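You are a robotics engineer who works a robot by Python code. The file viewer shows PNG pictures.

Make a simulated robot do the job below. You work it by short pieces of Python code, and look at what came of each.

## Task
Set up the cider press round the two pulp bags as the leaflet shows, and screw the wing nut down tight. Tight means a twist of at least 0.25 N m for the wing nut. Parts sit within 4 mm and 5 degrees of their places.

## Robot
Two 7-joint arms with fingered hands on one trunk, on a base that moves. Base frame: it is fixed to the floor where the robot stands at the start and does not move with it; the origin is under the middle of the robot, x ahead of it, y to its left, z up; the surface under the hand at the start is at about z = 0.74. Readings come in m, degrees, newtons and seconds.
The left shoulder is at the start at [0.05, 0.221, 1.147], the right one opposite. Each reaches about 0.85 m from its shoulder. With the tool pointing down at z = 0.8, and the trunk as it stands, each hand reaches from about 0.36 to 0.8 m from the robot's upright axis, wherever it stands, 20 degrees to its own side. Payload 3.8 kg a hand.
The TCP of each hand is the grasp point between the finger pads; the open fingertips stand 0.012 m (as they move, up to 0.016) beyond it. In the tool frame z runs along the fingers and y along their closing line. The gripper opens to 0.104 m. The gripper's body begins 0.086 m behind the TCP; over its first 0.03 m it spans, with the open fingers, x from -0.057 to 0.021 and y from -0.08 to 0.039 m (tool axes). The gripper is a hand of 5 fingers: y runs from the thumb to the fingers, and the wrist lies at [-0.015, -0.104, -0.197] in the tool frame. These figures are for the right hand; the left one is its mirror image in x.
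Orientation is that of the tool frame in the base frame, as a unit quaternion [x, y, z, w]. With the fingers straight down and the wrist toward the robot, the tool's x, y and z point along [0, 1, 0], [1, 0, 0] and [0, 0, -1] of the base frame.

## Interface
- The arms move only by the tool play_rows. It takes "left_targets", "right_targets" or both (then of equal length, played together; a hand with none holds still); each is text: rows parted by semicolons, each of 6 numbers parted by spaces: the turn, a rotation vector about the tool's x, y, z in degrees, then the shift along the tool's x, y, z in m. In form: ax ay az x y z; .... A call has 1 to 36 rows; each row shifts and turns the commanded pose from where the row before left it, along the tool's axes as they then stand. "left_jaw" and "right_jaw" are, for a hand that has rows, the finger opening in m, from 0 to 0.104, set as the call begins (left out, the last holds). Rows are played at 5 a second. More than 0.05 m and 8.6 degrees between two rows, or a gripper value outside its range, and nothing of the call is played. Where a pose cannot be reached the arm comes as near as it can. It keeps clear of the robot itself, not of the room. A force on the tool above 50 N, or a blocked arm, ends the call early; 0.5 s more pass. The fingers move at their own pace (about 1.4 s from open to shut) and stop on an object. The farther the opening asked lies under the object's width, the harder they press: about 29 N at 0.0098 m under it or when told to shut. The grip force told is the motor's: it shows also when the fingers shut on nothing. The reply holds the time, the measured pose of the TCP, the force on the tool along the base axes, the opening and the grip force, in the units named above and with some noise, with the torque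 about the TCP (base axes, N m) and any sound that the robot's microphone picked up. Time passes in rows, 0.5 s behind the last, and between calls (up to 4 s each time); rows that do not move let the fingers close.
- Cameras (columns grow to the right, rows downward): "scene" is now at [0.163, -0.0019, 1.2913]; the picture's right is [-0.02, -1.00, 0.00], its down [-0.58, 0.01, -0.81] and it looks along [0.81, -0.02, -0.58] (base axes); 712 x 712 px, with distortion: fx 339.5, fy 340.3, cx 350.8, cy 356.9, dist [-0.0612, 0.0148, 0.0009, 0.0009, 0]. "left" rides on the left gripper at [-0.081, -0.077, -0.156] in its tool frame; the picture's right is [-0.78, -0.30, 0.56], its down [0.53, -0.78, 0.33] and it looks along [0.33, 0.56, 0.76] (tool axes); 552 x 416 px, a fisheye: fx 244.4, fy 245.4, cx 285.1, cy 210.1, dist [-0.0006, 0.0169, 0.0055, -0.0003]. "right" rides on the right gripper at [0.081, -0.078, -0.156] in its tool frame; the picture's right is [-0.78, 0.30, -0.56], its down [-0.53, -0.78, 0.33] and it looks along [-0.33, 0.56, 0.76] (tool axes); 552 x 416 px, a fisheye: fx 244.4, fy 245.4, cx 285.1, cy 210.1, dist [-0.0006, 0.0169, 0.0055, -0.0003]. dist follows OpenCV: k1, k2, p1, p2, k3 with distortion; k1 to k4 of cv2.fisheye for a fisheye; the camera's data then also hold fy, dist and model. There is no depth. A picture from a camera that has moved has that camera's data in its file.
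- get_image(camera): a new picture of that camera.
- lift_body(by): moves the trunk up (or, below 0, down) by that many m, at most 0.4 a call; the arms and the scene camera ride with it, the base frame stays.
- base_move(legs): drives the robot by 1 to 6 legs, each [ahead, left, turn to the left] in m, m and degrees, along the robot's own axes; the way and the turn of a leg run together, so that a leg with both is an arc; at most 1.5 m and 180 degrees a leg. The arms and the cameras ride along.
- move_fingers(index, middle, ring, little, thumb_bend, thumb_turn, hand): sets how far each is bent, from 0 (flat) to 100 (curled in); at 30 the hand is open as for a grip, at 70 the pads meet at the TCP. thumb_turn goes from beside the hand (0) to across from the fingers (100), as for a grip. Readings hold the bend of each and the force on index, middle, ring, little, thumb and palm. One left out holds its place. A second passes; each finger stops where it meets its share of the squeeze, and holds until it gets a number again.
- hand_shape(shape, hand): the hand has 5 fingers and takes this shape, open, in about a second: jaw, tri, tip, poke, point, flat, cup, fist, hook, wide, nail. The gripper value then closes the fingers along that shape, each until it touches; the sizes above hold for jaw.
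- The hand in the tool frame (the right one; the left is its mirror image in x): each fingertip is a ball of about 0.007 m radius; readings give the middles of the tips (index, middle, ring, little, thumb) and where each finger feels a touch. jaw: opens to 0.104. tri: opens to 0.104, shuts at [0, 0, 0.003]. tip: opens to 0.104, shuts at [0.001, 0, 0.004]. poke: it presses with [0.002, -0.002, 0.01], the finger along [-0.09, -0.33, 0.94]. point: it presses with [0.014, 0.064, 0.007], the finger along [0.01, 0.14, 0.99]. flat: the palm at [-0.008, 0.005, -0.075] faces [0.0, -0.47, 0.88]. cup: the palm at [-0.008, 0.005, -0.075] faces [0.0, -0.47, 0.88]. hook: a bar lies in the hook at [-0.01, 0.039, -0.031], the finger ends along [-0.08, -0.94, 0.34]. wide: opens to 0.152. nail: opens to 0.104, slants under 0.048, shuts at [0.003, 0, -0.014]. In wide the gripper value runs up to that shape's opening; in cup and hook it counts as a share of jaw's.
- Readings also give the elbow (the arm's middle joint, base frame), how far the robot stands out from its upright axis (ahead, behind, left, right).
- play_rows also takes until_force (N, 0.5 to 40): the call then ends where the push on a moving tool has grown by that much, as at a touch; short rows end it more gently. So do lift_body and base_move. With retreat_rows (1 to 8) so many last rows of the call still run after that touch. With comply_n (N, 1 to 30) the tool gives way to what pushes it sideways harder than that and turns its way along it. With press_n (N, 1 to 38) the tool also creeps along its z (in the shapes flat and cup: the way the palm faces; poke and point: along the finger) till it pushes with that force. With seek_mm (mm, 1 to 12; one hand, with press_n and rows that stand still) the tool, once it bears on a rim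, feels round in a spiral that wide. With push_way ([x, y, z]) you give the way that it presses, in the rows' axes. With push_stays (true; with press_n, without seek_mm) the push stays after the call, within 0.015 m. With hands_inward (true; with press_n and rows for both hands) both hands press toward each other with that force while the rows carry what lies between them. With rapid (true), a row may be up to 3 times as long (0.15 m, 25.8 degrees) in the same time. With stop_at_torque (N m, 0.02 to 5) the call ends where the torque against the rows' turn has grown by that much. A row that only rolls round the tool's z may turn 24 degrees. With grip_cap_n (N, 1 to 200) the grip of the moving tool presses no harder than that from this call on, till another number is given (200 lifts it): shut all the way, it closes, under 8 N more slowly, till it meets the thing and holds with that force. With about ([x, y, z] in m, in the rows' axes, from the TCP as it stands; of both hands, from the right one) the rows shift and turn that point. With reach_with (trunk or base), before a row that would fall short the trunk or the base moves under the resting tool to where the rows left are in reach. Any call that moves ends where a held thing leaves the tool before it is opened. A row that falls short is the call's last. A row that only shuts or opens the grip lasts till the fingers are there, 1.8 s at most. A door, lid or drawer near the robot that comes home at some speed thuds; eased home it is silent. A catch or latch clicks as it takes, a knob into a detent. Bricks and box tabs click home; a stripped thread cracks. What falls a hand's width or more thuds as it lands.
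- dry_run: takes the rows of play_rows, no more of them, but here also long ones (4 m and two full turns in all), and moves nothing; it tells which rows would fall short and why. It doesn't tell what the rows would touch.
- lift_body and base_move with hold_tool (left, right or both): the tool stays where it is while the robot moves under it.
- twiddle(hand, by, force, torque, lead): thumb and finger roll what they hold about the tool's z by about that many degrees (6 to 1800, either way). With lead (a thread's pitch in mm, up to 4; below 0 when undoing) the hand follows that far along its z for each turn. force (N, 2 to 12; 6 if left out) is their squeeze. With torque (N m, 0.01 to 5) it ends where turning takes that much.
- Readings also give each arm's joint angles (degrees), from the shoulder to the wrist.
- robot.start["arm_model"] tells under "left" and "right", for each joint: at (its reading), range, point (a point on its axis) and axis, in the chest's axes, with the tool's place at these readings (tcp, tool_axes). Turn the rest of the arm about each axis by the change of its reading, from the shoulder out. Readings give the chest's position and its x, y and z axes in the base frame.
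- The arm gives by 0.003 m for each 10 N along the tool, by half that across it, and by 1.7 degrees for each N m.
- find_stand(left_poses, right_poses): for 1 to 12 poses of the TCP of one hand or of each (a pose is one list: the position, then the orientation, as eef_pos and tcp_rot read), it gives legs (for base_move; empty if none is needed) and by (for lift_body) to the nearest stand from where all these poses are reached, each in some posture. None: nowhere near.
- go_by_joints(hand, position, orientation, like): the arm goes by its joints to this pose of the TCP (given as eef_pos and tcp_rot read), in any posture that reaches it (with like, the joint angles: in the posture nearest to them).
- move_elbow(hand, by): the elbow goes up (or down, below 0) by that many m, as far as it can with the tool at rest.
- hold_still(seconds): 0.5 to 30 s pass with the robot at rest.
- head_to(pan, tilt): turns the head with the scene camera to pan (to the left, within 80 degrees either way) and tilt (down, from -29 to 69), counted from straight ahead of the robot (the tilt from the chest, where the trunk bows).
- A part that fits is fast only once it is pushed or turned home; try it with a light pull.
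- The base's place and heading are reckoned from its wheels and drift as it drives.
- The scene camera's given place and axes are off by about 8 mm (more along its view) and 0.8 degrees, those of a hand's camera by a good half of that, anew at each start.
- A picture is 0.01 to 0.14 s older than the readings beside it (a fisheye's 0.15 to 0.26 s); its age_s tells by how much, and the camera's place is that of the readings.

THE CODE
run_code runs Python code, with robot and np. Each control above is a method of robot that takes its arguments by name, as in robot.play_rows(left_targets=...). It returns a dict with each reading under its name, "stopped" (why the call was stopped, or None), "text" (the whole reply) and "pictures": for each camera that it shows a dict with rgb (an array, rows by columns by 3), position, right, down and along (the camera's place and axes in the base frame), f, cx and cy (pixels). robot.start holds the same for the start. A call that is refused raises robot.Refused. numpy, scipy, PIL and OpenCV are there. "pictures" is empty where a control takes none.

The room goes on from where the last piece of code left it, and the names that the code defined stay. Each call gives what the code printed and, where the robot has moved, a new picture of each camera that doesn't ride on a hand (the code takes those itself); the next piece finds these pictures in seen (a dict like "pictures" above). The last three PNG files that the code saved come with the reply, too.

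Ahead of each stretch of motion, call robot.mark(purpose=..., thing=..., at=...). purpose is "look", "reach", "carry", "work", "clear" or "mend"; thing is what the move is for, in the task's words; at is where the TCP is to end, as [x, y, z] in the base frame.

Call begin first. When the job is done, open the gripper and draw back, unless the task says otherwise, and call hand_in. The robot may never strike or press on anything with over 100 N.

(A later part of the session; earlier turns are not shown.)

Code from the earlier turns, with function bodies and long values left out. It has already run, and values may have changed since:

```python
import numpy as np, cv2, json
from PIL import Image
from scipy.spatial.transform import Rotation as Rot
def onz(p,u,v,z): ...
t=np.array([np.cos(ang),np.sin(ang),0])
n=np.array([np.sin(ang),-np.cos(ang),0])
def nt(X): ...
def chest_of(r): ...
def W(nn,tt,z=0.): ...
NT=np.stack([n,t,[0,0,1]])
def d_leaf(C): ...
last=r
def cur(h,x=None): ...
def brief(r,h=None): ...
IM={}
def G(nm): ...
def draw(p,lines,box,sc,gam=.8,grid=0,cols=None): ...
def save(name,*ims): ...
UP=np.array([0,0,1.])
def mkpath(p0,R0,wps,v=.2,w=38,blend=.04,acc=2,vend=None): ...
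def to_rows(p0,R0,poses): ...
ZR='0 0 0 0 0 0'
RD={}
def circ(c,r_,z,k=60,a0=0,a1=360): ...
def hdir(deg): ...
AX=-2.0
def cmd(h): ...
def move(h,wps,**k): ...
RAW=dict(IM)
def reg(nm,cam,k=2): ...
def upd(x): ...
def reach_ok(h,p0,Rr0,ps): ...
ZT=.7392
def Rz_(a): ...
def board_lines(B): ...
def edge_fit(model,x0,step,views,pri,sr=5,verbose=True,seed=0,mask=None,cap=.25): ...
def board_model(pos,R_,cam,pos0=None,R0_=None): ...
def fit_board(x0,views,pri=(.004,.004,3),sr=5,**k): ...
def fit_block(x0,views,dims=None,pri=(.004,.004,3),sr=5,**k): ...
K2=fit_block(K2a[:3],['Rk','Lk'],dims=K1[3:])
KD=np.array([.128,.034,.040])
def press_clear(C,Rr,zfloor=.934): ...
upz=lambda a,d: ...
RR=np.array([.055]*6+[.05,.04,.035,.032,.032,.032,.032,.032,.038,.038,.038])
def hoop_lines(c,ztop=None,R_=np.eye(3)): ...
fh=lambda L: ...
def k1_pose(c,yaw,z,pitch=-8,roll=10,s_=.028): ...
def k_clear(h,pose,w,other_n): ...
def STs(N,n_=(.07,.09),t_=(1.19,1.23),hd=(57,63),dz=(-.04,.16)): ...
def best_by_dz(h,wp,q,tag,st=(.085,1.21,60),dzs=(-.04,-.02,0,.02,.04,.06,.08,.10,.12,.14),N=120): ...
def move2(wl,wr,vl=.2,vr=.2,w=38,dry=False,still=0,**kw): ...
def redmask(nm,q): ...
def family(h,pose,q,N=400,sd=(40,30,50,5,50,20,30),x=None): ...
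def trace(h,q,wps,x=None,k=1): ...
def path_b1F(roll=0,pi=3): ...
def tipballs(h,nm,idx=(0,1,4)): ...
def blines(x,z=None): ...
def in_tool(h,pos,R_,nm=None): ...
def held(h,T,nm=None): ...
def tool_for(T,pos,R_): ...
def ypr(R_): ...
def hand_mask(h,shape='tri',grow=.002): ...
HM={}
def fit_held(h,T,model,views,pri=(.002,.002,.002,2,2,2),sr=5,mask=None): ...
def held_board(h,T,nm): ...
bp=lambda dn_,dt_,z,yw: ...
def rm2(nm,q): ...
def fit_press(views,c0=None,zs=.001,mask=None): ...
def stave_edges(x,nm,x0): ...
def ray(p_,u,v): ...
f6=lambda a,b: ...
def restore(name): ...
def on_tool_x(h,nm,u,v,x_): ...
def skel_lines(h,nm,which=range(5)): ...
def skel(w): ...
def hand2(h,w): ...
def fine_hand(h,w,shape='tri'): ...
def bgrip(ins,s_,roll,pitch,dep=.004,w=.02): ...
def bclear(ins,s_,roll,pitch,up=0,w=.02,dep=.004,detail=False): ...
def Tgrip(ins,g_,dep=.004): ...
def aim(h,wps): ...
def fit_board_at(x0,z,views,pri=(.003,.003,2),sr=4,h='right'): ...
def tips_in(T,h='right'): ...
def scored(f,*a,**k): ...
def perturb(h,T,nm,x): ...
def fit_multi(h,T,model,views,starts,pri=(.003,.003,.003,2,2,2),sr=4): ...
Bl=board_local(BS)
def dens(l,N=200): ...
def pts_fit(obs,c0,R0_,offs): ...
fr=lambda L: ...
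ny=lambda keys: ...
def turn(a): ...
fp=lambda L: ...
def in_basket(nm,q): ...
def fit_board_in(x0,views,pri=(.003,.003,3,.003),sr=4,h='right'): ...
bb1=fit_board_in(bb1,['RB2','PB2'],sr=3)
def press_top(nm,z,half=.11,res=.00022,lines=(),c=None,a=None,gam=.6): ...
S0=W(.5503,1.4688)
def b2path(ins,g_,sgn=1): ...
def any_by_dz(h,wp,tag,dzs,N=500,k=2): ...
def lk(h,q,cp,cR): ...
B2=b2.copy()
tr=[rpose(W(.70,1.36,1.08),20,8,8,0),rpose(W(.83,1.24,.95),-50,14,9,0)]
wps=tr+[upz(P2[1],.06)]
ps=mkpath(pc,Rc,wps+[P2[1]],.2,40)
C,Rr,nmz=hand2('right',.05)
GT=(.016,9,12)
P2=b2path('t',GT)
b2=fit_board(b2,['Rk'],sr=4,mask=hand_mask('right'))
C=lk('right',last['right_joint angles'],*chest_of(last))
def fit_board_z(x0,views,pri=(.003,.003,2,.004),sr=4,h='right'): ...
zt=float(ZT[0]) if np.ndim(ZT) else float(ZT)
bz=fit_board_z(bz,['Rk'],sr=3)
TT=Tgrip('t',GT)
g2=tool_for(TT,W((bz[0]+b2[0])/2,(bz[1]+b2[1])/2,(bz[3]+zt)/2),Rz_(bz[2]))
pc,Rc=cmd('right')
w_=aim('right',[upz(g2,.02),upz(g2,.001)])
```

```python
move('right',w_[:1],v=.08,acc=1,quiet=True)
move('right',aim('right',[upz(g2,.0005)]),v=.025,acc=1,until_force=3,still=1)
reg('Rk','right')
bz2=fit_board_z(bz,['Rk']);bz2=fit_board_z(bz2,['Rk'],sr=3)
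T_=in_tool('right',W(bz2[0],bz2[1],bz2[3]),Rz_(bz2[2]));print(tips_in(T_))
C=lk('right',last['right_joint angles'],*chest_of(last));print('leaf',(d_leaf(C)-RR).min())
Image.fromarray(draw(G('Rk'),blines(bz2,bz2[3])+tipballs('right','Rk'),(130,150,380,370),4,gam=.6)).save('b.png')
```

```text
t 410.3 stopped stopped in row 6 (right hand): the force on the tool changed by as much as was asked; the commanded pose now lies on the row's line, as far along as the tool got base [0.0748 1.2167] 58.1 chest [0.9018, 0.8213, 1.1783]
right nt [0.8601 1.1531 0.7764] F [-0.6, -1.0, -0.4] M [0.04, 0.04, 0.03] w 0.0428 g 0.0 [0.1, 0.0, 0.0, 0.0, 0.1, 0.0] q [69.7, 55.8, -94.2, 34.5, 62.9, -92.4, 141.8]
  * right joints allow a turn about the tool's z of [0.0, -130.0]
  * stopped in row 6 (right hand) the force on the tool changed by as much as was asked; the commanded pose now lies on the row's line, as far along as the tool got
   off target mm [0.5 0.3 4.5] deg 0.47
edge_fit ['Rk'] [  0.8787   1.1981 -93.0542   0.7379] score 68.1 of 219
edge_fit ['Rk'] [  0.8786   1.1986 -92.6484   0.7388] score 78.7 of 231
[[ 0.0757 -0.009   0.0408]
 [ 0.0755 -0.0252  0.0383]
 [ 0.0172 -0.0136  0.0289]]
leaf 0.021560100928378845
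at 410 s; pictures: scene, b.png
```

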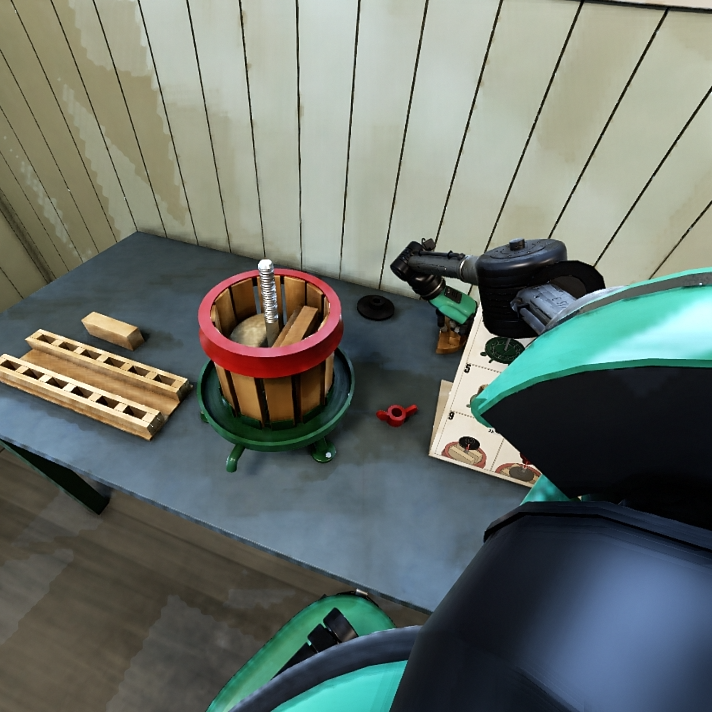

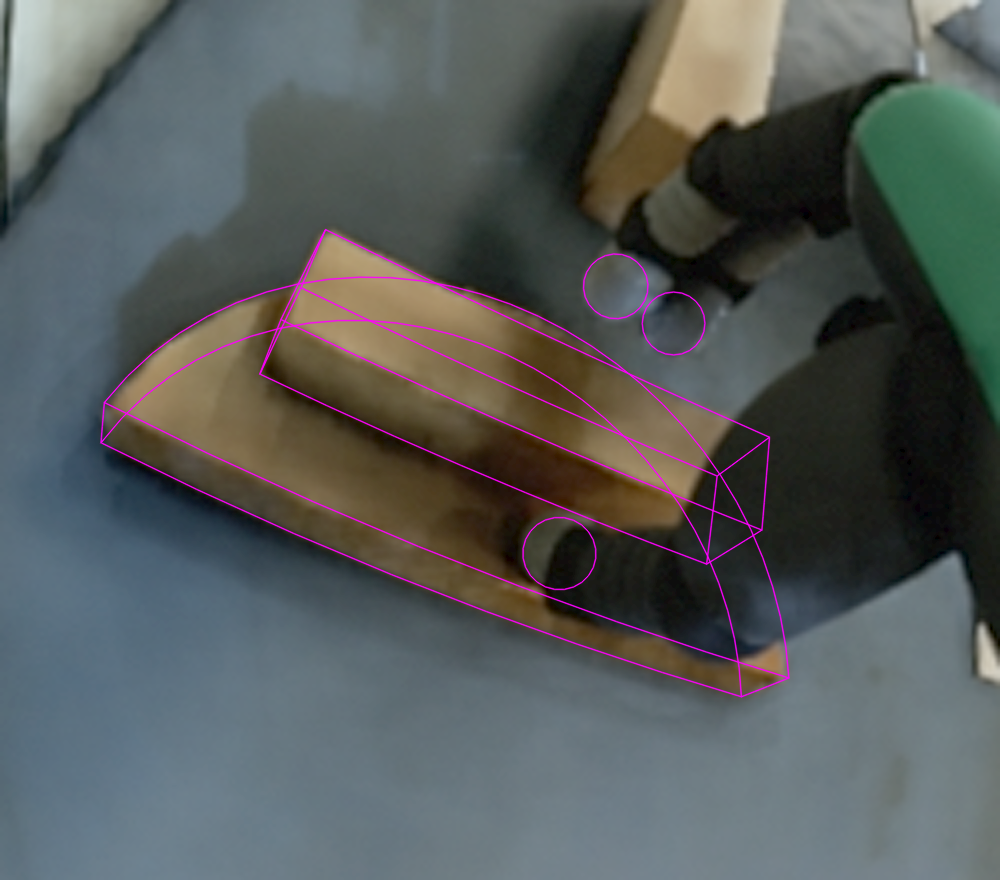

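```python
pc,Rc=cmd('right');th=pc+Rc@np.array(last['right_fingertips'][4])
R1=Rc@Rot.from_euler('x',3,degrees=True).as_matrix();p1=th-R1@np.array(last['right_fingertips'][4])+.0015*t
print(((np.array(last['right_fingertips'])[[0,1,4]]@R1.T+p1)-(np.array(last['right_fingertips'])[[0,1,4]]@Rc.T+pc))[:,2].round(4))
rows=to_rows(pc,Rc,[(p1,R1),(p1-.0008*UP,R1),(p1-.0018*UP,R1)])+[ZR]*2
upd(robot.play_rows(right_targets=';'.join(rows),right_jaw=0.,grip_cap_n=12));brief(last,'right')
if min(last['right_finger forces'][4],sum(last['right_finger forces'][:2]))<8: upd(robot.play_rows(right_targets=ZR));brief(last,'right')
reg('Rk','right')
T_=in_tool('right',W(bz2[0],bz2[1],bz2[3]),Rz_(bz2[2]))
TB=fit_multi('right',T_,board_model,['Rk'],[[0]*6,[0,.002,0,0,0,0],[0,-.002,0,0,0,0]],pri=(.002,.002,.002,1.5,1.5,2));print(tips_in(TB))
Image.fromarray(draw(G('Rk'),held_board('right',TB,'Rk')+tipballs('right','Rk'),(130,150,380,370),4,gam=.6)).save('b.png')
```

```text
[-0.003 -0.003  0.   ]
t 411.8 stopped None base [0.0747 1.2168] 58.1 chest [0.9017, 0.8215, 1.1783]
right nt [0.8595 1.1542 0.7737] F [-0.8, 0.1, -0.2] M [0.05, 0.0, 0.02] w 0.0184 g 12.0 [5.2, 5.9, 0.1, 0.0, 10.8, 0.0] q [69.3, 57.9, -93.2, 37.4, 63.8, -91.1, 142.8]
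  * left_mean force [-0.03, 0.08, 0.23]
  * right_mean force [-0.34, -0.49, 0.3]
  * right_touch [[0.0086, 0.0099, 0.0032], [-0.0093, 0.0109, 0.0033], None, None, [0.0004, -0.0137, 0.0041]]
  * right joints allow a turn about the tool's z of [10.0, -120.0]
['Rk'] 0.345 231 [0.8774 1.1992 0.739 ] (-93.2, array([-0.005,  0.014]))
['Rk'] 0.345 229 [0.8774 1.1992 0.7389] (-93.3, array([-0.001,  0.012]))
['Rk'] 0.345 229 [0.8776 1.1991 0.7389] (-93.2, array([-0.003,  0.014]))
[[ 0.0619 -0.006   0.0342]
 [ 0.0615 -0.0225  0.0309]
 [ 0.0275 -0.0135  0.0285]]
at 412 s; pictures: scene, b.png
```

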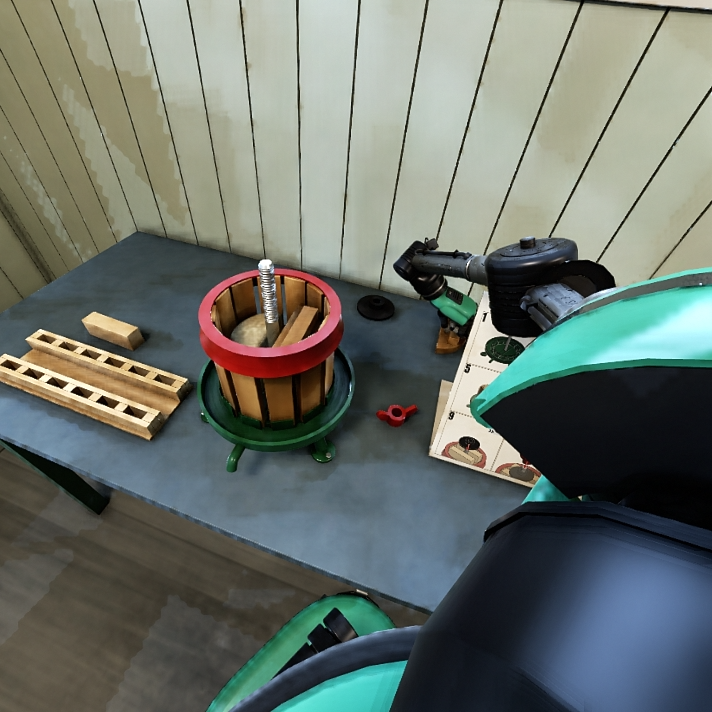

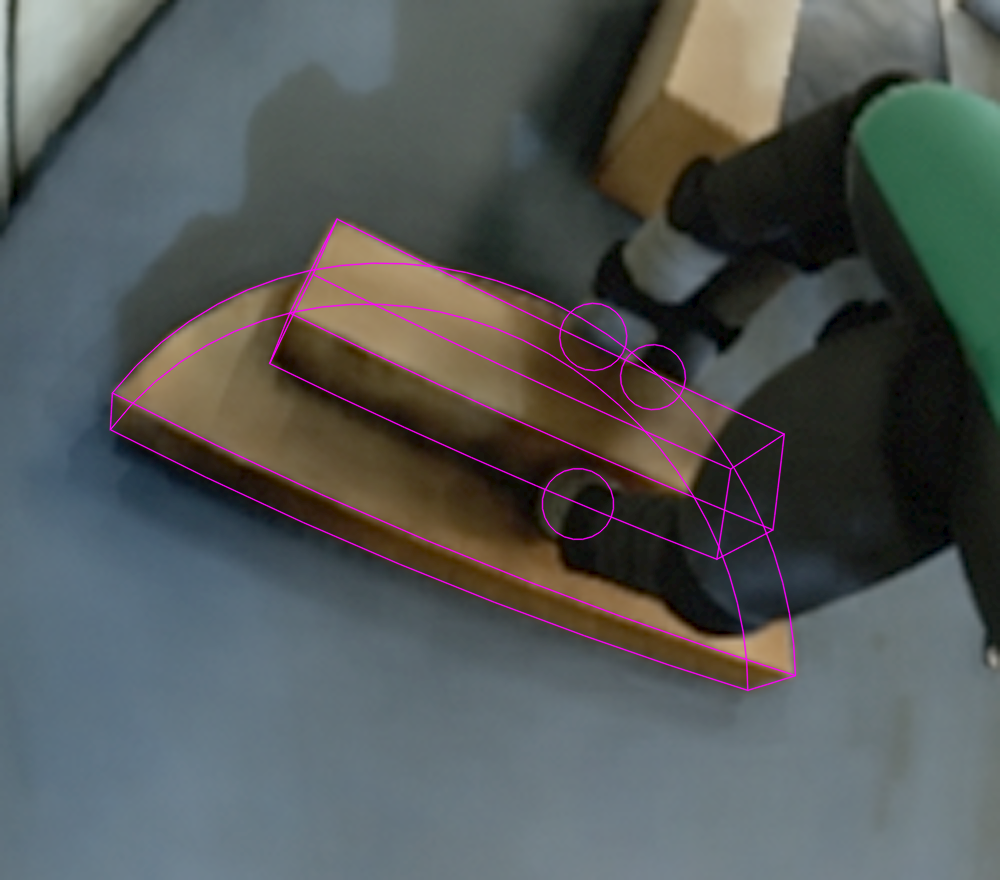

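```python
def tiltR(yw_,a): return Rz_(yw_)@Rot.from_euler('y',-a,degrees=True).as_matrix()   # a>0: arc side up
Pb=lambda nn,tt,z,yw_,a=0:tool_for(TB,W(nn,tt,z)-tiltR(yw_,a)@[.0444,0,0],tiltR(yw_,a))
pc,Rc=cmd('right');y1=AX+90;d=nt(S0+hdir(y1)*.0444)
wps=[(pc+.05*UP,Rc),Pb(.835,1.28,.90,-45),Pb(.76,1.43,1.02,25),Pb(.64,1.535,1.025,75),Pb(d[0],d[1]+.008,.998,y1,3)]
ps=mkpath(pc,Rc,wps,.19,40);print(len(ps),reach_ok('right',pc,Rc,ps)[:200]);trace('right',last['right_joint angles'],[cur('right')]+wps)
C,Rr,nmz=hand2('right',.02)
Lb=np.vstack([dens(l,10) for l in board_lines({k:np.array(v) for k,v in Bl.items()})])
for p_,R_ in ps:
    L_=(Lb@TB[1].T+TB[0])@R_.T+p_;a_,b_,_=press_clear(L_-S0,0);h1,h2,_=press_clear(C@R_.T+p_-S0,Rr)
    print([round(float(v),3) for v in (a_.min(),b_.min(),min(h1.min(),h2.min()),d_leaf(L_).min())],end=' ')
```

```text
27 every row is in reach
right fingertips at the last pose, as now bent (base frame): [[1.47, 0.717, 1.033], [1.482, 0.704, 1.03], [1.474, 0.662, 1.084], [1.48, 0.652, 1.088], [1.45, 0.688, 1.025]]
[0.86  1.154 0.823] [ 75.  65. -93.  49.  62. -97. 144.] {'err': 0.0, 'leaf': 0.036, 'press': 0.155, 'table': 0.149, 'mg': 17.703, 'dq': 11.372}
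[0.826 1.268 0.934] [ 88.  82. -92.  94.  45. -96. 122.] {'err': 0.0, 'leaf': 0.051, 'press': 0.084, 'table': 0.171, 'mg': 16.198, 'dq': 13.866}
[0.768 1.417 1.054] [ 98.  87. -83. 105.  59. -66.  61.] {'err': 0.0, 'leaf': 0.12, 'press': 0.098, 'table': 0.274, 'mg': 22.297, 'dq': 11.083}
[0.655 1.533 1.059] [ 98.  75. -82.  96.  93. -53.  10.] {'err': 0.0, 'leaf': 0.149, 'press': 0.165, 'table': 0.329, 'mg': 38.912, 'dq': 11.63}
[0.568 1.521 1.032] [ 94.  81. -83. 112.  97. -45.   5.] {'err': 0.0, 'leaf': 0.147, 'press': 0.133, 'table': 0.329, 'mg': 32.149, 'dq': 8.166}
[0.268, 0.365, 0.187, 0.227] [0.266, 0.363, 0.183, 0.214] [0.258, 0.355, 0.169, 0.197] [0.245, 0.342, 0.149, 0.181] [0.232, 0.329, 0.134, 0.168] [0.221, 0.318, 0.124, 0.157] [0.21, 0.307, 0.121, 0.148] [0.201, 0.298, 0.124, 0.142] [0.19, 0.287, 0.127, 0.138] [0.177, 0.274, 0.13, 0.137] [0.16, 0.257, 0.133, 0.138] [0.141, 0.238, 0.138, 0.141] [0.121, 0.218, 0.132, 0.147] [0.1, 0.197, 0.127, 0.156] [0.082, 0.178, 0.122, 0.168] [0.068, 0.16, 0.119, 0.182] [0.057, 0.142, 0.115, 0.196] [0.047, 0.12, 0.105, 0.211] [0.039, 0.097, 0.091, 0.226] [0.039, 0.077, 0.08, 0.244] [0.04, 0.061, 0.072, 0.263] [0.041, 0.05, 0.066, 0.284] [0.041, 0.044, 0.063, 0.304] [0.035, 0.035, 0.057, 0.315] [0.025, 0.021, 0.038, 0.318] [0.017, 0.014, 0.014, 0.32] [0.014, 0.01, 0.005, 0.32]
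at 412 s; pictures: scene
```

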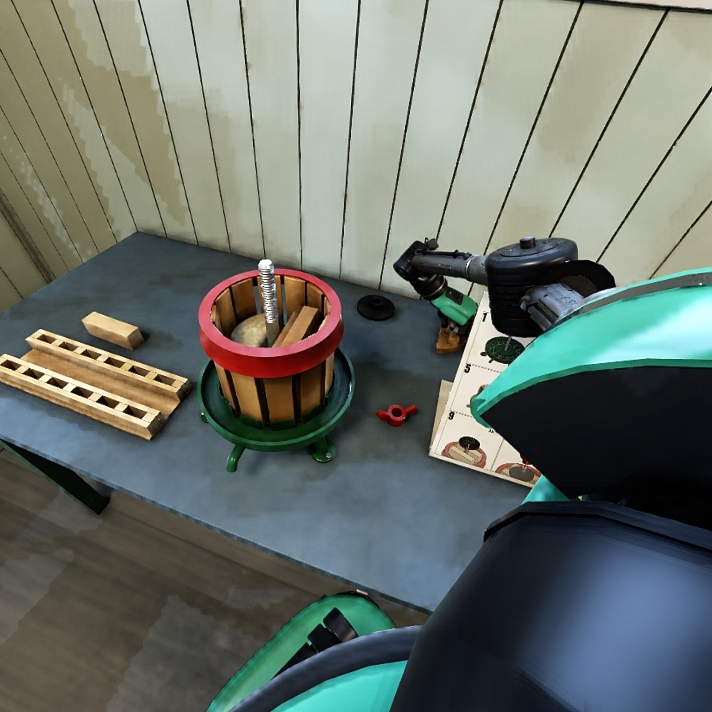

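```python
wps[-1]=Pb(d[0]+.002,d[1]+.008,1.004,y1,3)
robot.mark(purpose='carry',thing='half-board 2',at=[float(v) for v in Pb(d[0],d[1],.92,y1)[0]])
move('right',wps,v=.19,w=40,still=1)
reg('Rk','right');reg('Pk','scene');HM.clear()
cR_=fit_press(['Rk'],zs=.003,mask=rm2);cP_=fit_press(['Pk'],zs=.001,mask=rm2)
st6=[[0]*6,[0,0,0,0,-4,0],[0,0,0,3,-4,0],[0,0,0,3,-8,0],[0,0,0,3,0,3],[0,0,0,3,-4,-3]]
Tq=fit_multi('right',TB,board_model,['Rk'],st6);Tp=fit_multi('right',Tq,board_model,['Pk'],st6,pri=(.003,.003,.003,1.5,1.5,1.5))
print(tips_in(Tq))
save('a.png',draw(G('Rk'),held_board('right',Tq,'Rk')+hoop_lines(cR_,cR_[2])[:2],(130,150,380,400),4,gam=.6,grid=20),draw(G('Pk'),held_board('right',Tp,'Pk')+hoop_lines(cP_,cP_[2])[:2],(190,220,350,370),6,grid=20))
```

```text
t 417.6 stopped None base [0.0747 1.2168] 58.1 chest [0.9003, 0.8214, 1.1841]
right nt [0.5684 1.5216 1.0371] F [-0.3, 0.3, -1.0] M [-0.04, 0.01, 0.02] w 0.0166 g 12.2 [5.6, 6.1, 0.0, 0.0, 11.7, 0.0] q [86.3, 80.1, -74.9, 111.5, 95.3, -46.5, 5.3]
  * right_touch [[0.0093, 0.0109, 0.0031], [-0.0074, 0.0101, 0.0046], None, None, [0.0021, -0.0155, 0.0044]]
  * right joints allow a turn about the tool's z of [170.0, -170.0]
   off target mm [-1.1  1.  -1.1] deg 0.28
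edge_fit ['Rk'] [-0.004   0.0003 -0.0013] score 68.4 of 191
 hoop [0.5463 1.4691 0.9817]
edge_fit ['Pk'] [-0.0008 -0.0018  0.    ] score 74.9 of 206
 hoop [0.5495 1.467  0.983 ]
['Rk'] 0.327 223 [0.5507 1.4795 0.9972] (86.1, array([-0.045, -0.085]))
['Rk'] 0.327 222 [0.5509 1.4794 0.9974] (86.2, array([-0.045, -0.088]))
['Rk'] 0.326 223 [0.5509 1.4793 0.9976] (86.3, array([-0.039, -0.079]))
['Pk'] 0.366 128 [0.5514 1.4794 0.9967] (86.9, array([-0.038, -0.09 ]))
['Pk'] 0.361 126 [0.5508 1.4794 0.9964] (86.6, array([-0.032, -0.107]))
['Pk'] 0.356 124 [0.5526 1.4802 0.9954] (86.3, array([-0.045, -0.103]))
[[ 0.0612 -0.0077  0.0345]
 [ 0.0607 -0.0237  0.0318]
 [ 0.0268 -0.0135  0.0304]]
at 418 s; pictures: scene, a.png
```

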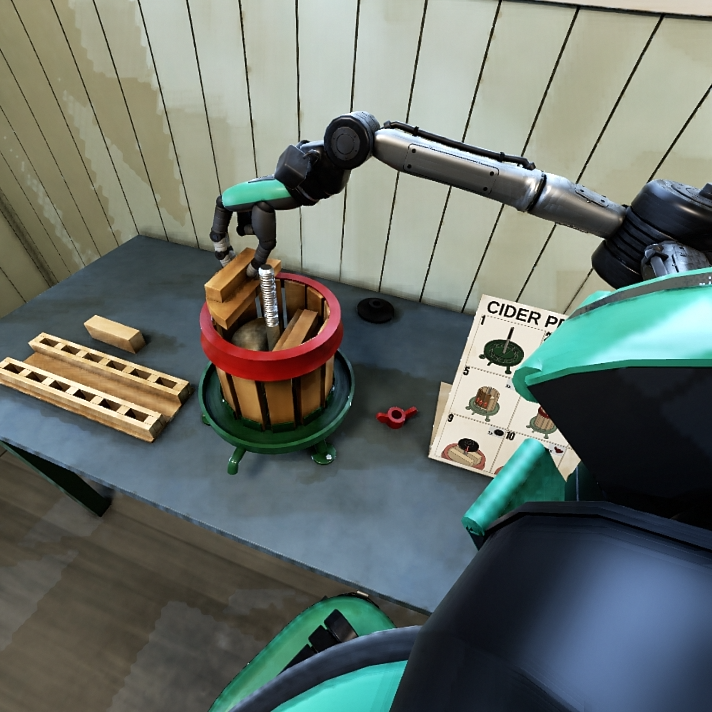

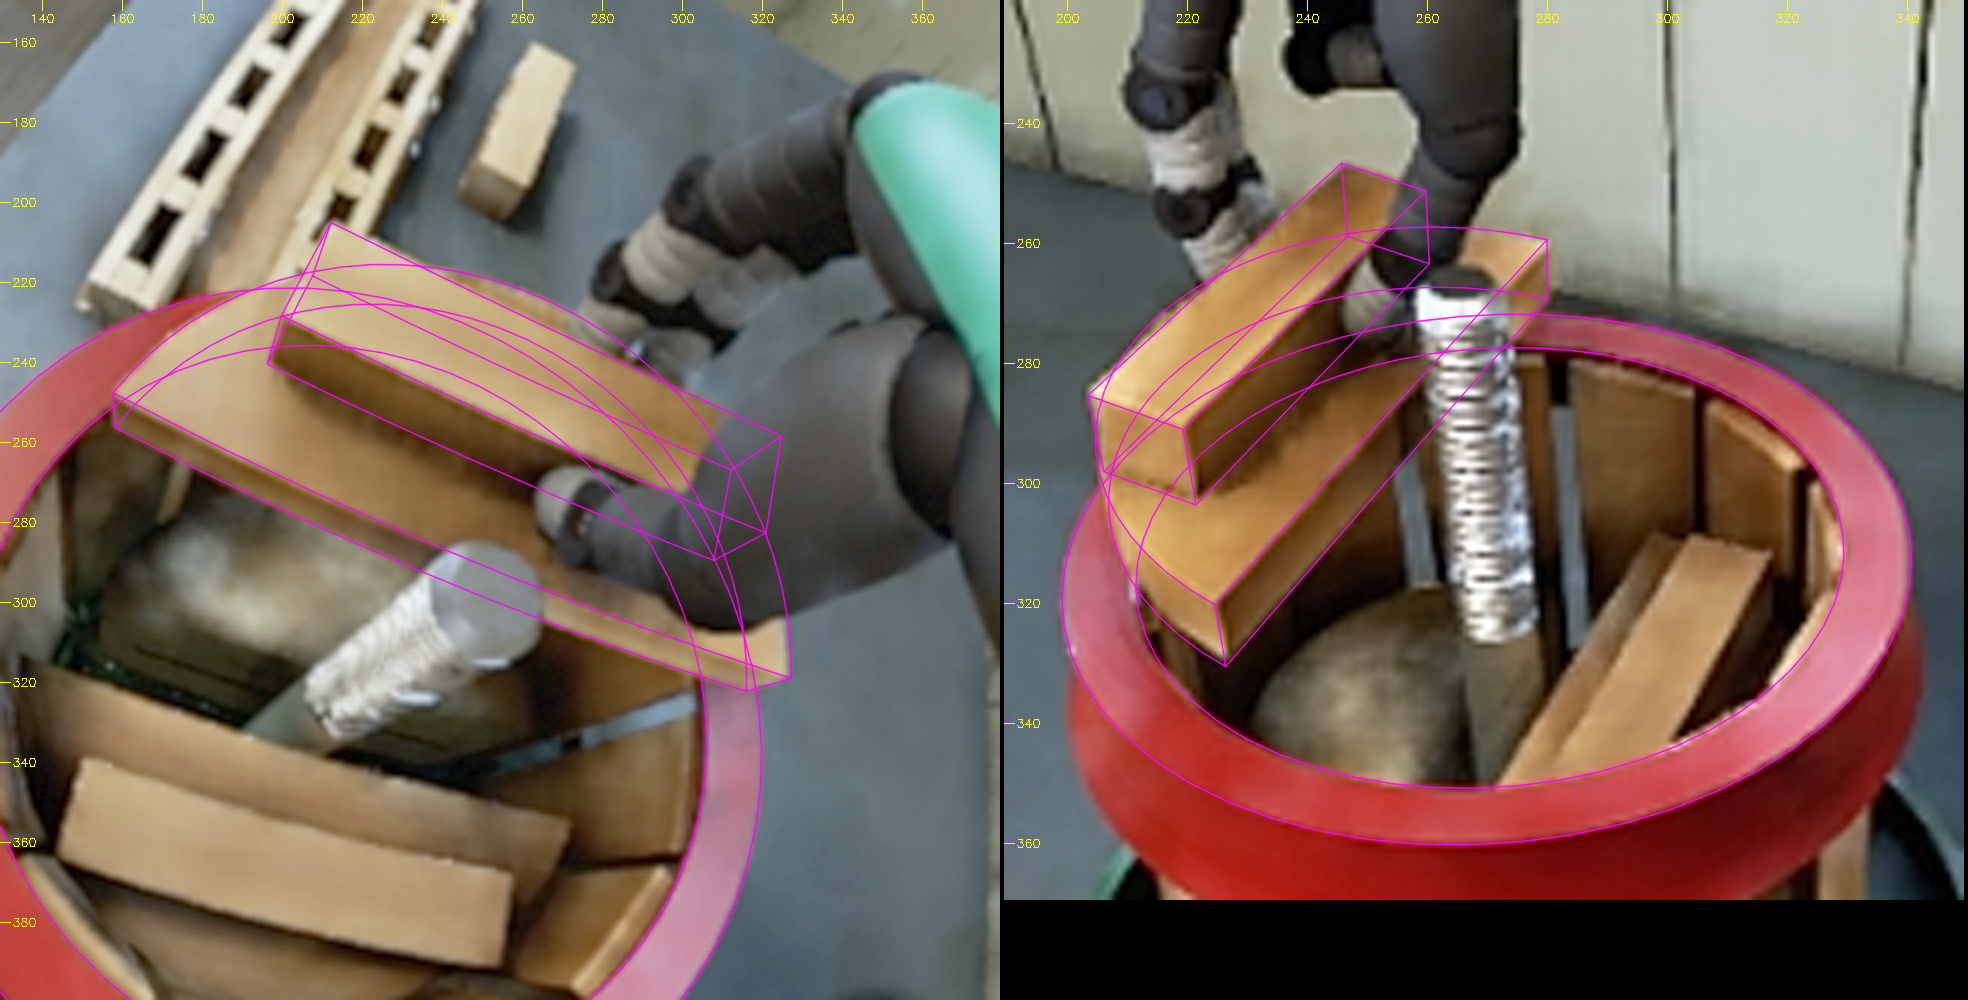

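```python
print('spindle top in Rk',nt(onz(G('Rk'),130+486/4-.5,150+590/4-.5,1.054)).round(4),' in Pk',nt(onz(G('Pk'),190+(1464-1004)/6-.5,220+280/6-.5,1.054)).round(4))
b1chk=fit_board_in(bb1,['Rk'],sr=4)
TB=Tq;pm,Rm=cur('right');cb,Rb=held('right',TB)
SP=W(.5490,1.4688)
def try_pose(a,b,dn_,dt_,yw_=0,w=.018):
    Q_=Rot.from_rotvec(np.radians(a*hdir(AX)+b*hdir(AX+90))).as_matrix()@turn(AX+90-86.4+yw_)
    cm=cb+Rb@[0,0,.009];o=dn_*hdir(AX)+dt_*hdir(AX+90)
    B_=(Lb@Rb.T+cb-cm)@Q_.T+o;C,Rr,nmz=hand2('right',w);H_=(C@Rm.T+pm-cm)@Q_.T+o;r_=np.hypot(*B_[:,:2].T)
    zl=B_[np.abs(B_@hdir(AX))<.06][:,2].min();return B_-[0,0,zl],H_-[0,0,zl],Rr,nmz,.0805-r_.max(),r_.min()-.009,Q_,o
res=[]
for a in (0,2,4,6,8,10,12):
  for b in (-4,-2,0,2,4,6):
    for dn_ in (-.002,0,.002):
      for dt_ in (-.002,0,.002):
        B_,H_,Rr,nmz,co,ci,_,_=try_pose(a,b,dn_,dt_)
        if co<.0008 or ci<.001: continue
        v=[]
        for up in (0,.005,.01,.015,.02):
            h1,h2,_=press_clear(H_+[0,0,.917+up],Rr);v.append((round(float(h1.min())*1e3,1),round(float(h2.min())*1e3,1)))
        res.append((min(v[1]),a,b,dn_,dt_,round(co*1e3,1),round(ci*1e3,1),v,nmz[h2.argmin()]))
res.sort(reverse=True)
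for r_ in res[:10]: print(*r_)
print()
for r_ in [r_ for r_ in res if r_[1]<=4][:4]: print(*r_)
```

```text
spindle top in Rk [0.5437 1.4698 1.054 ]  in Pk [0.551  1.4691 1.054 ]
edge_fit ['Rk'] [  0.5432   1.4708 -88.8915   0.9153] score 90.7 of 245
5.6 10 6 0 0.002 1.2 2.5 [(3.0, 5.6), (5.8, 5.6), (7.7, 5.6), (9.6, 5.6), (11.6, 5.6)] th1
5.3 12 6 0 0.002 1.4 2.1 [(4.0, 5.3), (7.9, 5.3), (9.7, 5.3), (11.5, 5.3), (13.4, 5.3)] th1
4.8 8 4 0.002 0 1.0 1.2 [(2.5, 5.9), (4.8, 5.9), (7.0, 5.9), (9.1, 5.9), (11.1, 5.9)] th1
4.4 8 6 0.002 0 1.0 1.3 [(1.7, 7.5), (4.4, 7.5), (6.6, 7.5), (8.6, 7.5), (10.7, 7.5)] th1
4.4 8 2 0.002 0 0.9 1.1 [(3.3, 4.4), (5.3, 4.4), (7.6, 4.4), (9.6, 4.4), (11.5, 4.4)] th1
4.1 10 4 0 0.002 1.3 2.5 [(3.9, 4.1), (6.5, 4.1), (8.2, 4.1), (10.1, 4.1), (11.9, 4.1)] th1
4.1 8 4 0 0.002 1.1 2.9 [(1.6, 4.5), (4.1, 4.5), (6.2, 4.5), (8.3, 4.5), (10.2, 4.5)] th1
3.8 12 4 0 0.002 1.5 2.1 [(5.6, 3.8), (8.5, 3.8), (10.2, 3.8), (12.0, 3.8), (13.7, 3.8)] th1
3.8 8 6 0 0.002 1.0 2.9 [(0.9, 6.0), (3.8, 6.0), (5.8, 6.0), (7.8, 6.0), (9.9, 6.0)] th1
3.1 6 4 0 0 2.7 1.3 [(0.9, 4.4), (3.1, 4.4), (5.7, 4.4), (7.8, 4.4), (9.9, 4.4)] th1

2.9 4 0 0.002 0 0.8 1.9 [(0.5, 3.0), (2.9, 3.0), (5.3, 3.0), (7.5, 3.0), (9.6, 3.0)] th1
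1.6 4 4 -0.002 0 0.9 1.8 [(-0.9, 2.7), (1.6, 2.7), (4.6, 2.7), (6.8, 2.7), (9.0, 2.7)] th1
1.2 4 2 0 0 2.7 1.7 [(-1.3, 2.9), (1.2, 2.9), (4.2, 2.9), (6.3, 2.9), (8.5, 2.9)] th1
1.0 4 0 0 0 2.7 1.7 [(1.1, 0.9), (3.2, 1.0), (5.7, 1.0), (7.9, 1.0), (10.0, 1.0)] th1
at 418 s; pictures: none, as the robot has not moved
```

```python
B_,H_,Rr,nmz,co,ci,Q_,o=try_pose(5,3,0,.0005,.2)
pc,Rc=cmd('right');cm=cb+Rb@[0,0,.009]
axis_seen=(cb*[1,1,0])-W(.0033,.0100)        # where the spindle lies, in the frame in which the board was fitted
tgt=axis_seen+o+[0,0,cm[2]]
p1=tgt+Q_@(pc-cm);R1=Q_@Rc
Bn=(Lb@Rb.T+cb-cm)@Q_.T+tgt;zl=Bn[np.abs((Bn-tgt)@hdir(AX))<.06][:,2].min()
print('shift',(NT@(p1-pc)).round(4),'turn',np.degrees(Rot.from_matrix(Q_).magnitude()).round(1),'low edge',zl.round(4),ypr(Q_@Rb),co,ci)
dz_=zl-.915
if np.linalg.norm(p1-pc)<.025 and np.degrees(Rot.from_matrix(Q_).magnitude())<9:
    move('right',[(p1,R1),(p1-.012*UP,R1),(p1-dz_*UP,R1)],v=.03,w=12,acc=1,until_force=3,still=1)
    reg('Rk','right');reg('Pk','scene');HM.clear()
    cR_=fit_press(['Rk'],zs=.003,mask=rm2)
    save('a.png',draw(G('Rk'),[],(130,150,380,400),4,gam=.55,grid=20),draw(G('Pk'),[],(190,220,350,370),6,gam=.6,grid=20))
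```

```text
shift [-0.0021 -0.0114  0.0028] turn 6.0 low edge 0.9988 (86.9, array([ 0.005, -0.174])) 0.002309924293653162 0.0020341831468196105
t 419.1 stopped stopped in row 5 (right hand): the force on the tool changed by as much as was asked; the commanded pose now lies on the row's line, as far along as the tool got base [0.0747 1.2168] 58.1 chest [0.9005, 0.8216, 1.1841]
right nt [0.5688 1.5103 1.0386] F [0.7, 0.7, -1.0] M [-0.01, -0.07, -0.02] w 0.0162 g 12.2 [6.0, 6.1, 0.0, 0.1, 11.2, 0.0] q [83.5, 85.0, -74.6, 113.2, 103.8, -39.8, -2.1]
  * right_touch [[0.0093, 0.0098, 0.0029], [-0.0077, 0.0098, 0.0049], None, None, [0.0006, -0.0143, 0.0033]]
  * right joints allow a turn about the tool's z of [170.0, -170.0]
  * stopped in row 5 (right hand) the force on the tool changed by as much as was asked; the commanded pose now lies on the row's line, as far along as the tool got
   off target mm [ 1.4  0.7 81.1] deg 0.37
edge_fit ['Rk'] [ 0.0005 -0.0003 -0.0005] score 79.9 of 225
 hoop [0.5508 1.4685 0.9825]
at 419 s; pictures: scene, a.png
```

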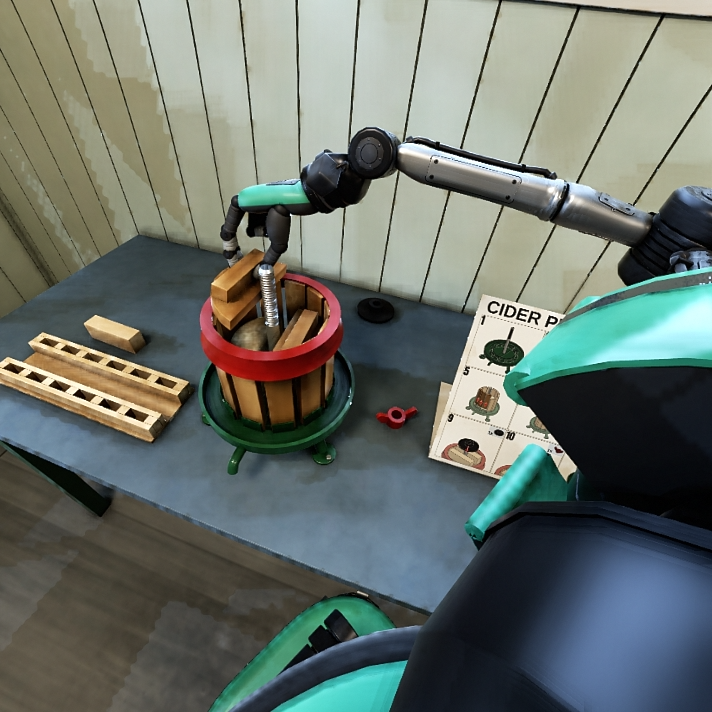

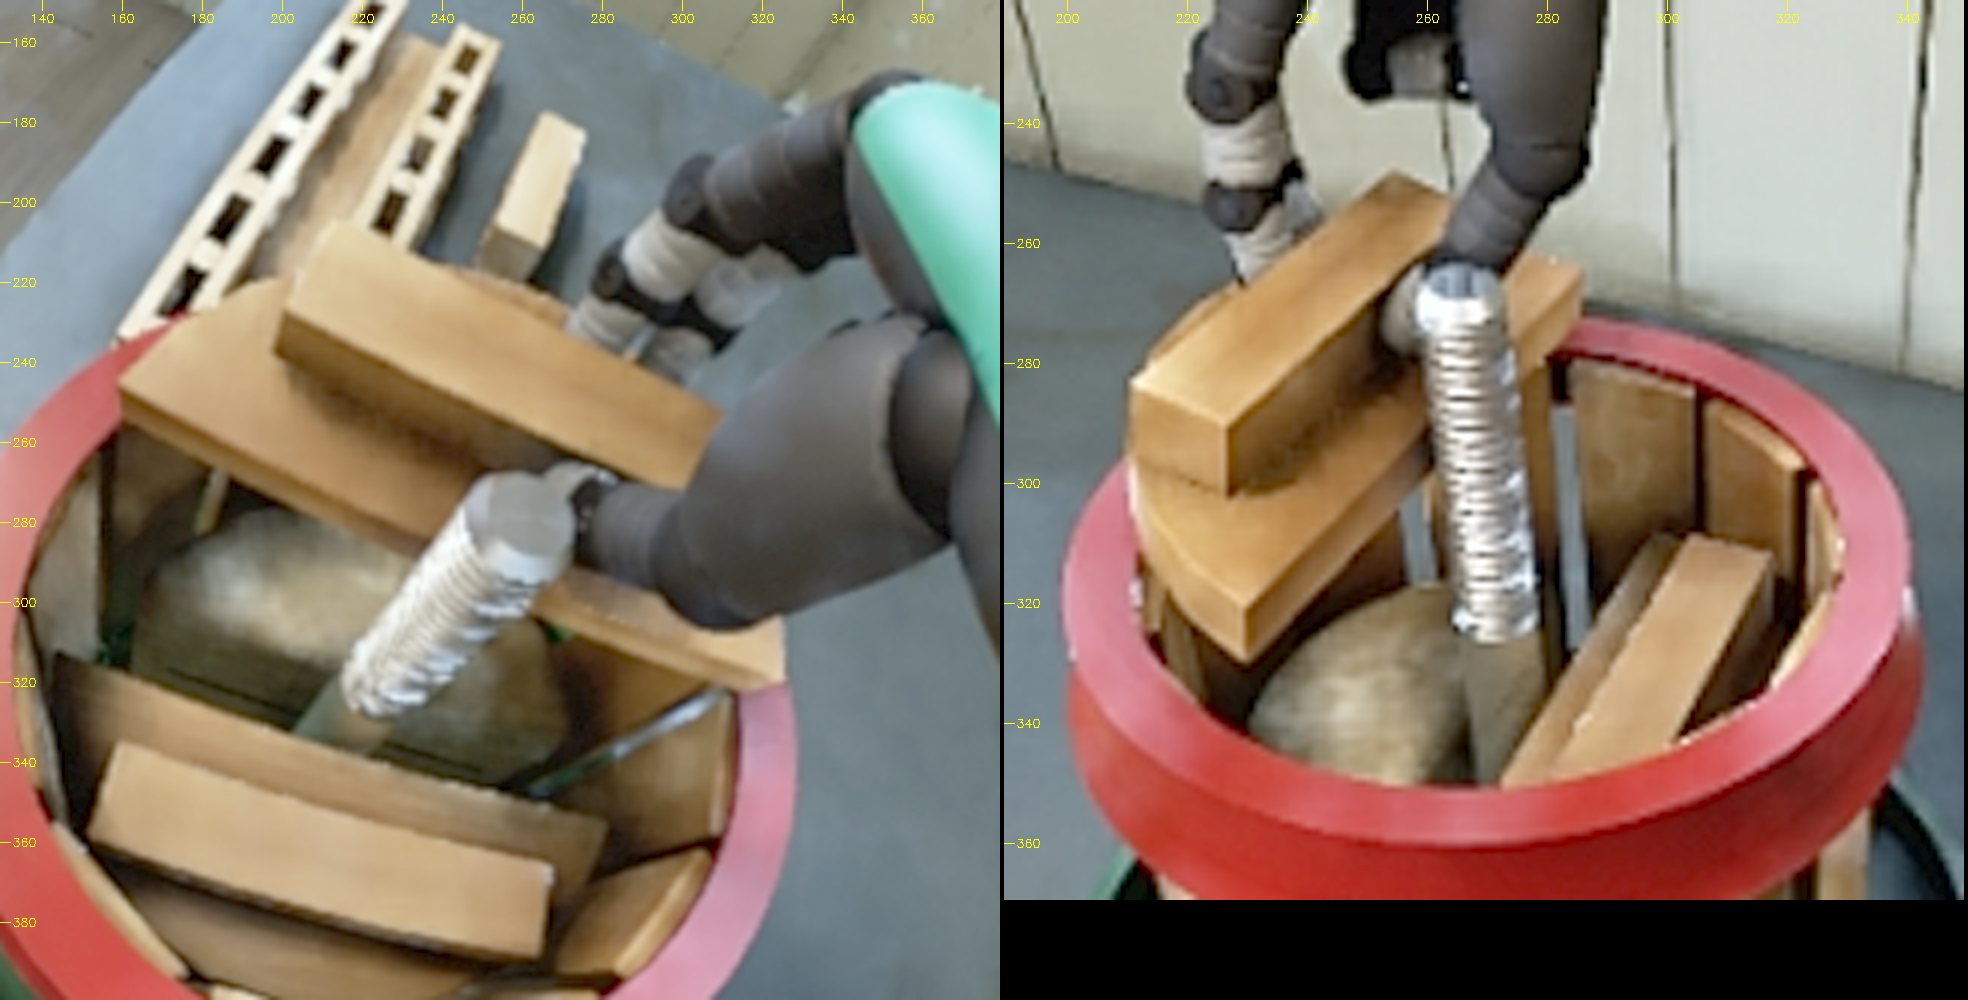

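```python
st4=[[0]*6,[0,0,0,0,-3,0],[0,0,0,-3,0,0],[0,0,0,0,0,3],[0,0,0,0,0,-3]]
Tq=fit_multi('right',TB,board_model,['Rk'],st4);Tp=fit_multi('right',Tq,board_model,['Pk'],st4,pri=(.003,.003,.003,1.5,1.5,1.5))
print('spindle top in Rk',nt(onz(G('Rk'),130+522/4-.5,150+512/4-.5,1.054)).round(4))
b1chk=fit_board_in(bb1,['Rk'],sr=4)
print(tips_in(Tq),last['right_contact_force'],NT@np.array(last['right_contact_force']))
ls=held_board('right',Tq,'Rk')+hoop_lines(cR_,cR_[2])[:2]+[circ(cR_*[1,1,0]+.001*t,.0085,z_) for z_ in (.95,1.0,1.054)]
save('ov1.png',draw(G('Rk'),ls,(130,150,380,400),4,gam=.6),draw(G('Pk'),held_board('right',Tp,'Pk'),(190,220,350,370),6,grid=20))
```

```text
['Rk'] 0.332 220 [0.5487 1.4729 0.9957] (85.0, array([-0.017, -0.2  ]))
['Rk'] 0.332 221 [0.5487 1.4729 0.9958] (85.0, array([-0.016, -0.196]))
['Rk'] 0.331 223 [0.5485 1.4728 0.9957] (85.0, array([-0.01 , -0.182]))
['Pk'] 0.355 126 [0.5483 1.471  0.996 ] (85.4, array([-0.   , -0.166]))
['Pk'] 0.355 128 [0.547  1.4712 0.9957] (84.9, array([ 0.006, -0.187]))
['Pk'] 0.353 126 [0.5499 1.4727 0.9947] (85.3, array([-0.014, -0.188]))
spindle top in Rk [0.5486 1.4714 1.054 ]
edge_fit ['Rk'] [  0.5478   1.4709 -89.3418   0.9154] score 82.1 of 215
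[[ 0.0616 -0.007   0.0333]
 [ 0.0624 -0.0232  0.0296]
 [ 0.0273 -0.0146  0.0302]] [0.7, 0.7, -1.0] [ 0.0173  0.9898 -1.    ]
at 419 s; pictures: ov1.png
```

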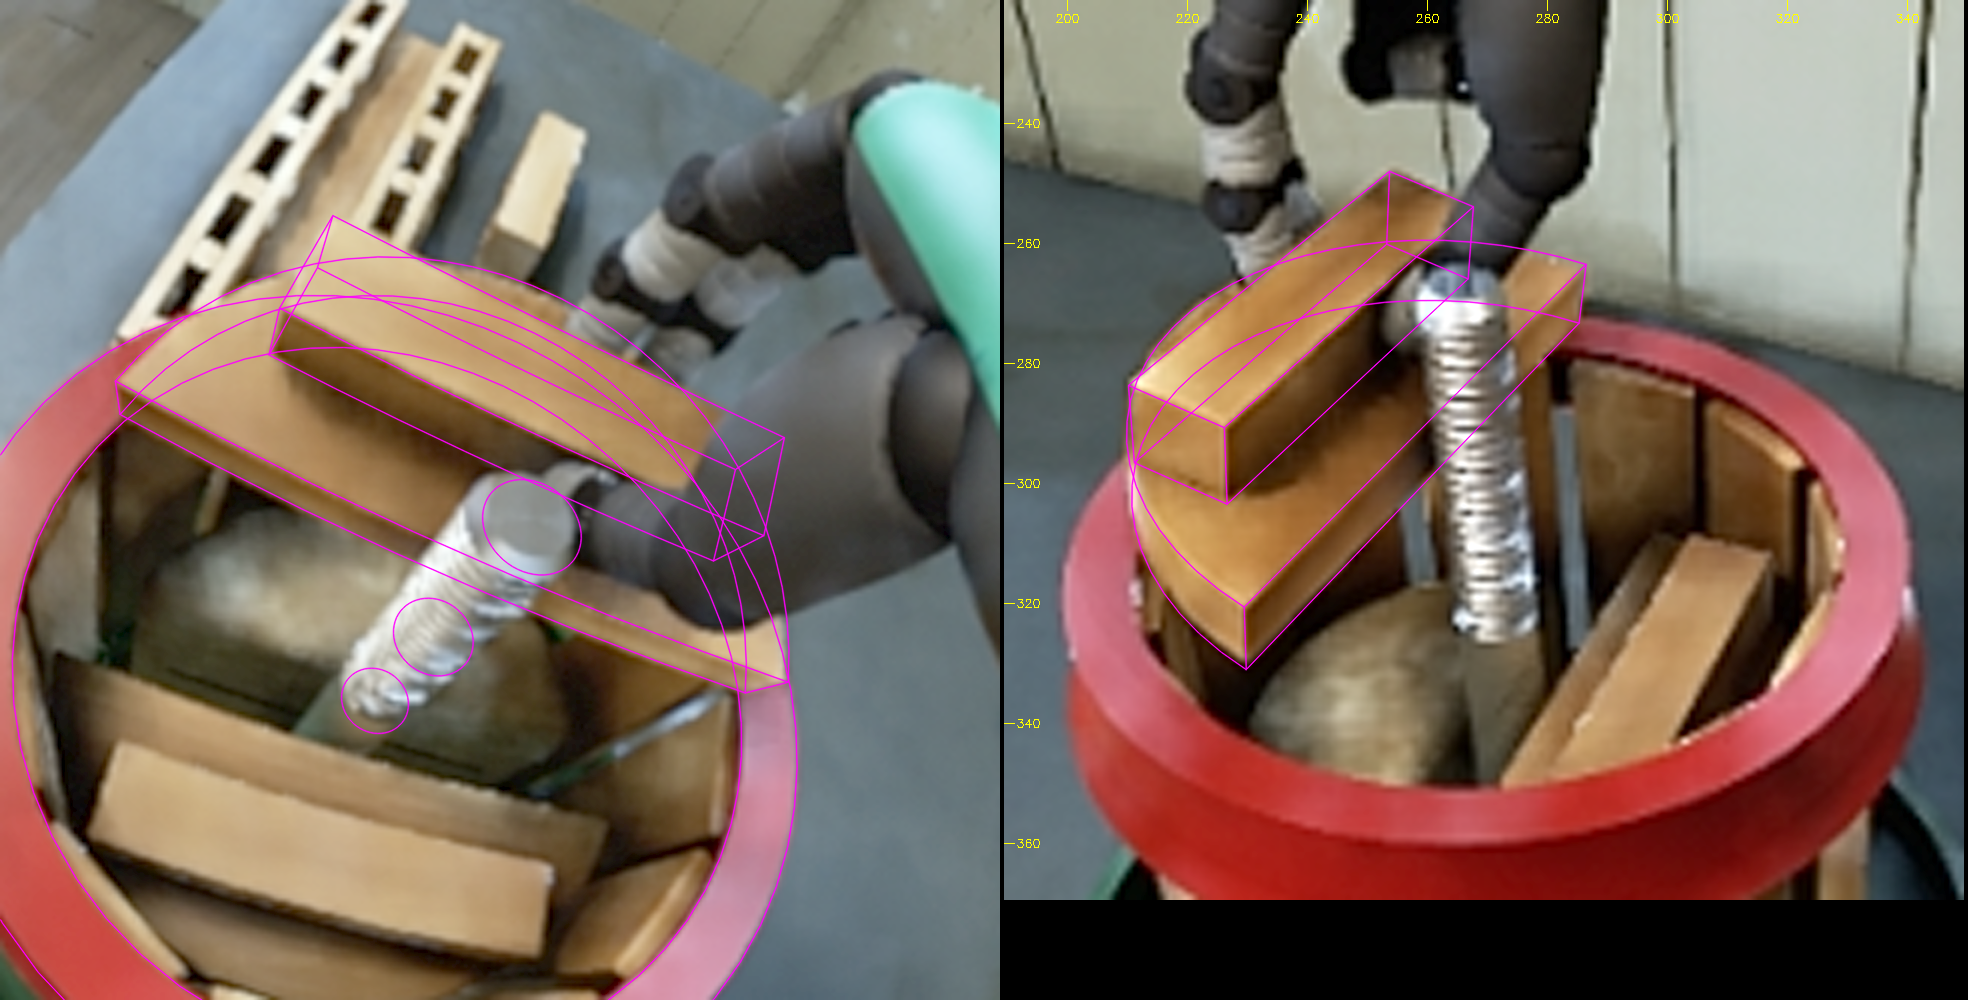

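```python
TB=Tq;cb,Rb=held('right',TB);cm=cb+Rb@[0,0,.009];pc,Rc=cmd('right')
def about(c_,a,b,yw_,sh,p_=None,R_=None):
    Q_=Rot.from_rotvec(np.radians(a*hdir(AX)+b*hdir(AX+90))).as_matrix()@turn(yw_);return (c_+sh+Q_@((pc if p_ is None else p_)-c_),Q_@(Rc if R_ is None else R_))
piv=cm+hdir(AX+90)*.0
A=about(cm,-3,0,2.3,.0015*n-.0002*t)
wps=[upz(A,-.003),upz(A,-.045),upz(about(cm,0,0,2.3,.0015*n),-.068),upz(about(cm,0,0,2.3,.0015*n),-.085)]
move('right',wps,v=.03,w=12,acc=1,until_force=3.5,still=1)
reg('Rk','right');reg('Pk','scene');HM.clear()
cR_=fit_press(['Rk'],zs=.003,mask=rm2)
save('a.png',draw(G('Rk'),[],(130,150,380,400),4,gam=.55,grid=20),draw(G('Pk'),[],(190,220,350,370),6,gam=.6,grid=20))
```

```text
t 423.7 stopped stopped in row 17 (right hand): the force on the tool changed by as much as was asked; the commanded pose now lies on the row's line, as far along as the tool got base [0.0747 1.2168] 58.1 chest [0.9001, 0.8215, 1.1841]
right nt [0.5679 1.5086 0.9575] F [0.6, 0.4, -1.5] M [-0.03, -0.03, -0.04] w 0.0179 g 12.0 [6.6, 7.1, 0.0, 0.0, 11.7, 0.0] q [74.2, 83.3, -78.2, 110.2, 107.4, -30.0, -13.9]
  * right_touch [[0.009, 0.0107, 0.0038], [-0.0093, 0.0096, 0.0038], None, None, [0.0007, -0.0131, 0.0029]]
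  * right joints allow a turn about the tool's z of [0.0, -160.0]
  * stopped in row 17 (right hand) the force on the tool changed by as much as was asked; the commanded pose now lies on the row's line, as far along as the tool got
   off target mm [ 0.4 -1.8  2.8] deg 0.24
edge_fit ['Rk'] [-0.0001  0.0003  0.0008] score 118.5 of 315
 hoop [0.5502 1.4691 0.9838]
at 424 s; pictures: scene, a.png
```

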